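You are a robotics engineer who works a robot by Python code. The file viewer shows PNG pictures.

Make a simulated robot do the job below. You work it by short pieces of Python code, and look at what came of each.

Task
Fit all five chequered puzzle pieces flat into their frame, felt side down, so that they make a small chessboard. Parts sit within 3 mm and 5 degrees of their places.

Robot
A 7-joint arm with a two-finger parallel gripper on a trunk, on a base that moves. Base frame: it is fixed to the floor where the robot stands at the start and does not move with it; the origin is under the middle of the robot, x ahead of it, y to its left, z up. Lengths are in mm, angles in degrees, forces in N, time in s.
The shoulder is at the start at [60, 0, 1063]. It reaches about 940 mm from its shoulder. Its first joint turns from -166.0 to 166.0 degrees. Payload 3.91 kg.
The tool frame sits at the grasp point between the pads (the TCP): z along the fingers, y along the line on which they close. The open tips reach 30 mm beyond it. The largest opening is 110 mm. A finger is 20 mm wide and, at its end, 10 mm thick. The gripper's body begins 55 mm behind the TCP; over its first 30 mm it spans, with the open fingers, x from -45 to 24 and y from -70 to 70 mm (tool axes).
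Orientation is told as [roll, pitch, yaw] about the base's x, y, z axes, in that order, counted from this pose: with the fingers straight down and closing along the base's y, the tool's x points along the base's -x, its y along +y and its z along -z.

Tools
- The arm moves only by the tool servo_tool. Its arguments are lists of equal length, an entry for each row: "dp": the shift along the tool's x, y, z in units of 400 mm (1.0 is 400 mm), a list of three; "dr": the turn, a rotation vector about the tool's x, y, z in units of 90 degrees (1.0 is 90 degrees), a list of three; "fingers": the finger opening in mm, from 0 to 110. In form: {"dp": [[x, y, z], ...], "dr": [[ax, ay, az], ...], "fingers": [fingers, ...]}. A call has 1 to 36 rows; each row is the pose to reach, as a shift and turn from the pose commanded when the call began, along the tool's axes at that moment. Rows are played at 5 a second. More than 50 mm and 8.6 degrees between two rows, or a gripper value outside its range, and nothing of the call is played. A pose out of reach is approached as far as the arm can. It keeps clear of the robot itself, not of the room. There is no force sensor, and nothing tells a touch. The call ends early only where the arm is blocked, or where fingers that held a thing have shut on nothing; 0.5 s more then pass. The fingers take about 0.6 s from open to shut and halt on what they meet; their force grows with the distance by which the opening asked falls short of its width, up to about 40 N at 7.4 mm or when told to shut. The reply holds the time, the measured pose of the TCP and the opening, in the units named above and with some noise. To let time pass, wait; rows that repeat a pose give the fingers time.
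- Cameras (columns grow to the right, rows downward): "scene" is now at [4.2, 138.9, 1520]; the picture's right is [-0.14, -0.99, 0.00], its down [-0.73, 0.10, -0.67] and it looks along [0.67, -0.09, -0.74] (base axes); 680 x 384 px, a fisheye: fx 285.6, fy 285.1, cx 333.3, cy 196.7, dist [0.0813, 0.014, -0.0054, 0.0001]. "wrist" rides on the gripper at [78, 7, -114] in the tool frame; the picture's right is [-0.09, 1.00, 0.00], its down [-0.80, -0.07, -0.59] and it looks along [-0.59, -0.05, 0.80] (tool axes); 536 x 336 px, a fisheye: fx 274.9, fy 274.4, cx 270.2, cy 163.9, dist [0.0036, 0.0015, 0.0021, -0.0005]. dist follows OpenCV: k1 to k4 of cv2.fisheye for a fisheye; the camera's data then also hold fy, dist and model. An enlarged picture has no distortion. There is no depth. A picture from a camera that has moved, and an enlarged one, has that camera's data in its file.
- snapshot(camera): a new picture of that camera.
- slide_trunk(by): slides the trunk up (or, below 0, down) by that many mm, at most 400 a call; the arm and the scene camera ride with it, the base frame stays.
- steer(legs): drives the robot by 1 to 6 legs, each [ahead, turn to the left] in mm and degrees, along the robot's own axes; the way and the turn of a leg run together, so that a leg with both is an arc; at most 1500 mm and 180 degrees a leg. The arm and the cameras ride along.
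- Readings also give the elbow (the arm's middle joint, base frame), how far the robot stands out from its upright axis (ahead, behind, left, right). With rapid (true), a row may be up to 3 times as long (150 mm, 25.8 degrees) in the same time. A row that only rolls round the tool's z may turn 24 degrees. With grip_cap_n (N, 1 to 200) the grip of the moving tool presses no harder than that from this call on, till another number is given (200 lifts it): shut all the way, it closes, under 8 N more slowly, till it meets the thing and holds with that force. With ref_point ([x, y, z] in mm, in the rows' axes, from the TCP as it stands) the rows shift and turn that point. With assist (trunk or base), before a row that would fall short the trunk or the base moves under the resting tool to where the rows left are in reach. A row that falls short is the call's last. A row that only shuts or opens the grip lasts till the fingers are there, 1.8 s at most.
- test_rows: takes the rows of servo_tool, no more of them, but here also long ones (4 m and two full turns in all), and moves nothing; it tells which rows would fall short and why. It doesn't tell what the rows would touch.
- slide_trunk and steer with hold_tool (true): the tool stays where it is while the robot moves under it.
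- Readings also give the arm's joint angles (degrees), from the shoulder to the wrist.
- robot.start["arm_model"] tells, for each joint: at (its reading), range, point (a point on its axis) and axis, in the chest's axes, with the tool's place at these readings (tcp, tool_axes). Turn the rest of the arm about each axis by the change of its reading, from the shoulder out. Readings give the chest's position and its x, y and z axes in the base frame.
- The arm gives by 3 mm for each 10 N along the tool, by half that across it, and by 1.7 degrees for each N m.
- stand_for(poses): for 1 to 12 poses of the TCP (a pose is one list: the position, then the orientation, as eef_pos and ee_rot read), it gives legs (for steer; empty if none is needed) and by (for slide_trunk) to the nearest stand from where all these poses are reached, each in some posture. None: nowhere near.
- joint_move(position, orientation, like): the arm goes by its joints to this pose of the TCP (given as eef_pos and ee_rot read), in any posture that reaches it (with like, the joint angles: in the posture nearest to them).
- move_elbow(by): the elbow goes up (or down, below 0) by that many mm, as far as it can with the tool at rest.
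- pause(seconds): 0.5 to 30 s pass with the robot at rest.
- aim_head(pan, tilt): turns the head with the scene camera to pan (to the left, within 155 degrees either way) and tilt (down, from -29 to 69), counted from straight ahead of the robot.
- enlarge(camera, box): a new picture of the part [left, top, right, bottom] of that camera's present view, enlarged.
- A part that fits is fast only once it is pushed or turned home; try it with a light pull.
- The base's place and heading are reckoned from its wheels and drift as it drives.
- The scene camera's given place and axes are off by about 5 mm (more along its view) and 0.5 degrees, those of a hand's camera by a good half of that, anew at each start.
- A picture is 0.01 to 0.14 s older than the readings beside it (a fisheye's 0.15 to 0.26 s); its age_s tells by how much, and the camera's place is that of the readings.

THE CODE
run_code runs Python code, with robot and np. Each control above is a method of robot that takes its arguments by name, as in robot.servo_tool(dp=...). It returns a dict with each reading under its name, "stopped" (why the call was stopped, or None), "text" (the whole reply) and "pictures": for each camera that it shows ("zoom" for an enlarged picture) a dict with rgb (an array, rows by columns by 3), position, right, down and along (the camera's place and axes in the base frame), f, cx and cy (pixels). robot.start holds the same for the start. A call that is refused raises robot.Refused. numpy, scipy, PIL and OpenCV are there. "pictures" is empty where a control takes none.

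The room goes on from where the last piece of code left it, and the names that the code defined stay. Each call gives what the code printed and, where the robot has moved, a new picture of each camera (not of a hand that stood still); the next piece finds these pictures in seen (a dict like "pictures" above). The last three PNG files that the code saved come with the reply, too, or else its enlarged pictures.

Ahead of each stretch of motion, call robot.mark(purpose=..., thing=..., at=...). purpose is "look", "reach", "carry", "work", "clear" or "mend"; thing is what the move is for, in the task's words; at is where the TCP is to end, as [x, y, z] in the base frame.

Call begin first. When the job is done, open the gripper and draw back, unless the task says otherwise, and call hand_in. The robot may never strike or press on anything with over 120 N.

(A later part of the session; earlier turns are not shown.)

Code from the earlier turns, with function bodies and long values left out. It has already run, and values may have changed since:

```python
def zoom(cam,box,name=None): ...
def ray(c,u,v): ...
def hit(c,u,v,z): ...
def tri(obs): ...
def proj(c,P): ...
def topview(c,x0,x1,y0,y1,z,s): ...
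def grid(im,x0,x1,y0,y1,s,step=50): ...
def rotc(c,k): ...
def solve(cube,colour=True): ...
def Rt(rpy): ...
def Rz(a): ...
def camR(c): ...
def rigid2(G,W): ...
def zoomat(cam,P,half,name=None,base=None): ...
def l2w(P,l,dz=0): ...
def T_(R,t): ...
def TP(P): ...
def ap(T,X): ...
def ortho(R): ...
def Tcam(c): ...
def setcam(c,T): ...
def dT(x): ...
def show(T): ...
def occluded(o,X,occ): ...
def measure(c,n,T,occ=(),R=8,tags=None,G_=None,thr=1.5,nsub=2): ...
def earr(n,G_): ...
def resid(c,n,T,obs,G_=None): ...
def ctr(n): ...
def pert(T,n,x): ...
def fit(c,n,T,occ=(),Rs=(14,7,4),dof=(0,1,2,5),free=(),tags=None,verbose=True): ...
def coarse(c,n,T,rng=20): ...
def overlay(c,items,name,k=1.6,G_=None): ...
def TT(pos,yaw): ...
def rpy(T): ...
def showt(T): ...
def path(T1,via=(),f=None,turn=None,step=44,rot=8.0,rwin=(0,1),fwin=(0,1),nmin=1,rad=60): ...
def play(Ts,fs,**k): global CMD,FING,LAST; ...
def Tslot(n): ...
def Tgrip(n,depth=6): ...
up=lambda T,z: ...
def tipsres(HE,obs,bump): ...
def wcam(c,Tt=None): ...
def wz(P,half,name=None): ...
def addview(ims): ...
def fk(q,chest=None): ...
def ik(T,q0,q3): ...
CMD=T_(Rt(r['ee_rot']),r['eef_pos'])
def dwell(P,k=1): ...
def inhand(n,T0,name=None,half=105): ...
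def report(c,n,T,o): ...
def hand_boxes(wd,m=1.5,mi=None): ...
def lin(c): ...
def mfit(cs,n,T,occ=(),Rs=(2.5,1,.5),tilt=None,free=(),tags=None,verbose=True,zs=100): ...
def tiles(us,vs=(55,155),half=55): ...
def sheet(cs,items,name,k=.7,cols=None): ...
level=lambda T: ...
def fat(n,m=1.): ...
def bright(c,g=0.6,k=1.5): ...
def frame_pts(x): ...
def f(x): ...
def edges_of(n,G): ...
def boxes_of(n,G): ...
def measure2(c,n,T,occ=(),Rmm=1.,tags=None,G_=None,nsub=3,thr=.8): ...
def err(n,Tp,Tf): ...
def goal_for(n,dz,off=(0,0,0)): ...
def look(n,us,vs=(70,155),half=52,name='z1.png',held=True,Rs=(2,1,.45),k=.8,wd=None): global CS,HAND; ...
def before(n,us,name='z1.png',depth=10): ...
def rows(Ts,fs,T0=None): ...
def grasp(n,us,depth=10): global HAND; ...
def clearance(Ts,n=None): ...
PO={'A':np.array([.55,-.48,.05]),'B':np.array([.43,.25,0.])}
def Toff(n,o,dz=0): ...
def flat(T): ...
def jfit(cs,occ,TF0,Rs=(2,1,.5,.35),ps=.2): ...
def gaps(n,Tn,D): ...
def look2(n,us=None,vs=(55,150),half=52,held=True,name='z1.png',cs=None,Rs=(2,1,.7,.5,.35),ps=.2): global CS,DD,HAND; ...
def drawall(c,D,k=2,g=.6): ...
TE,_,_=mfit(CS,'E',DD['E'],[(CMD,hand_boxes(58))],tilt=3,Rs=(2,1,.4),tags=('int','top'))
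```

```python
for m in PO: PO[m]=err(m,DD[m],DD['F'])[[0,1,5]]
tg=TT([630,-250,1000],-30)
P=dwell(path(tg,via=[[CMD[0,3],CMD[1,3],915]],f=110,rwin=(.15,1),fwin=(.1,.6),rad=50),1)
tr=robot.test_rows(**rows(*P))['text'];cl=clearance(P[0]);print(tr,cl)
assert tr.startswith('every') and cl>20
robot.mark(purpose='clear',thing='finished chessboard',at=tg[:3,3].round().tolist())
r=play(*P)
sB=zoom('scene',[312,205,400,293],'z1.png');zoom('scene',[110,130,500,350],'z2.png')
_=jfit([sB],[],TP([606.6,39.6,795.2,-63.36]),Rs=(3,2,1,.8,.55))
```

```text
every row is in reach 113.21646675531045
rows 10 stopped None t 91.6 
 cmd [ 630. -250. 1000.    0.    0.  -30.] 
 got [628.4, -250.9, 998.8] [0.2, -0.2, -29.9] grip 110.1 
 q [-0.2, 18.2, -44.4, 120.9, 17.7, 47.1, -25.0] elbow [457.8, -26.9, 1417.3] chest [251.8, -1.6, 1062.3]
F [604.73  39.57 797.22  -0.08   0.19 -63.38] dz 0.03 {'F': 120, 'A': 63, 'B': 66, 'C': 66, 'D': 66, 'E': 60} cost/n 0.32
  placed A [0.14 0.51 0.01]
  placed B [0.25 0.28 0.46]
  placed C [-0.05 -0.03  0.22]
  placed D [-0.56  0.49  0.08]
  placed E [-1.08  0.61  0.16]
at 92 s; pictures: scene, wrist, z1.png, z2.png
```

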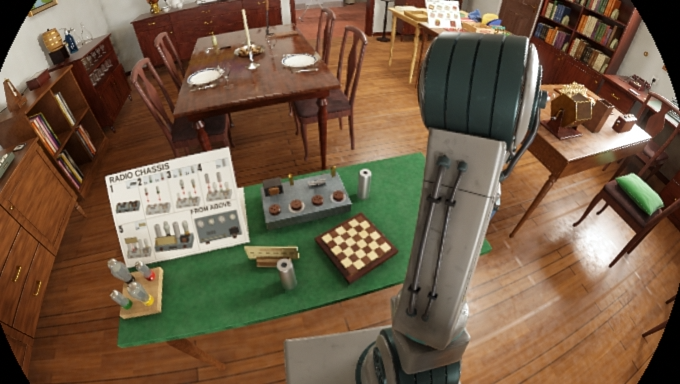

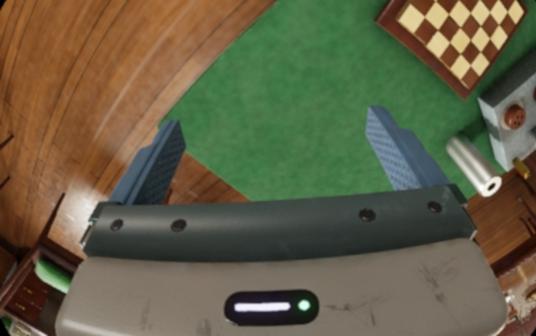

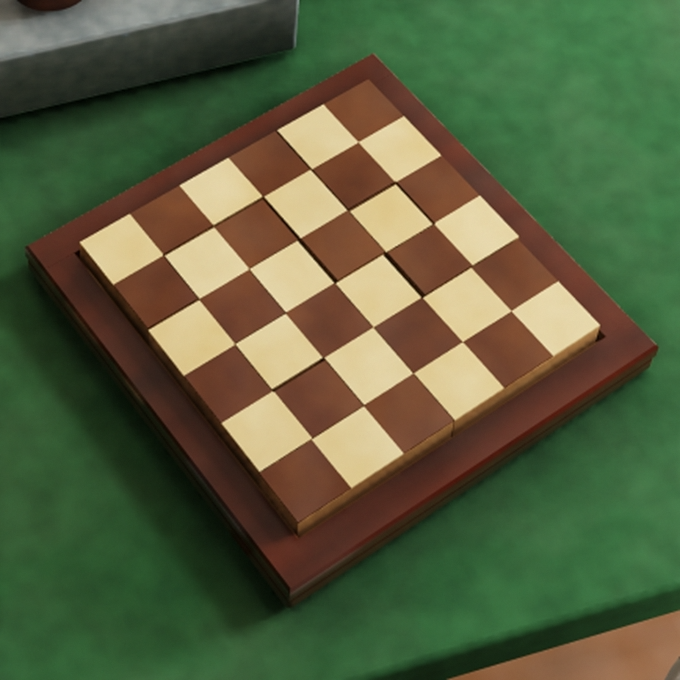

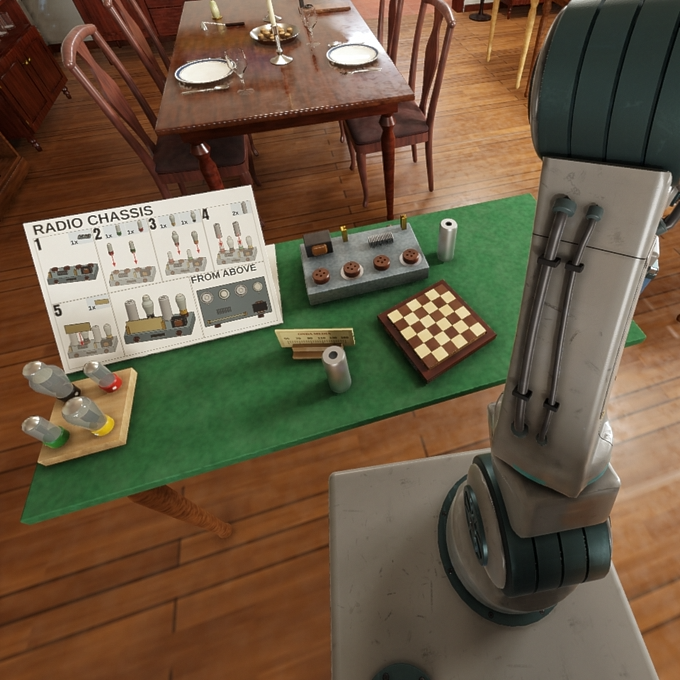

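Request:
hand_in()

```text
Handed in.
```

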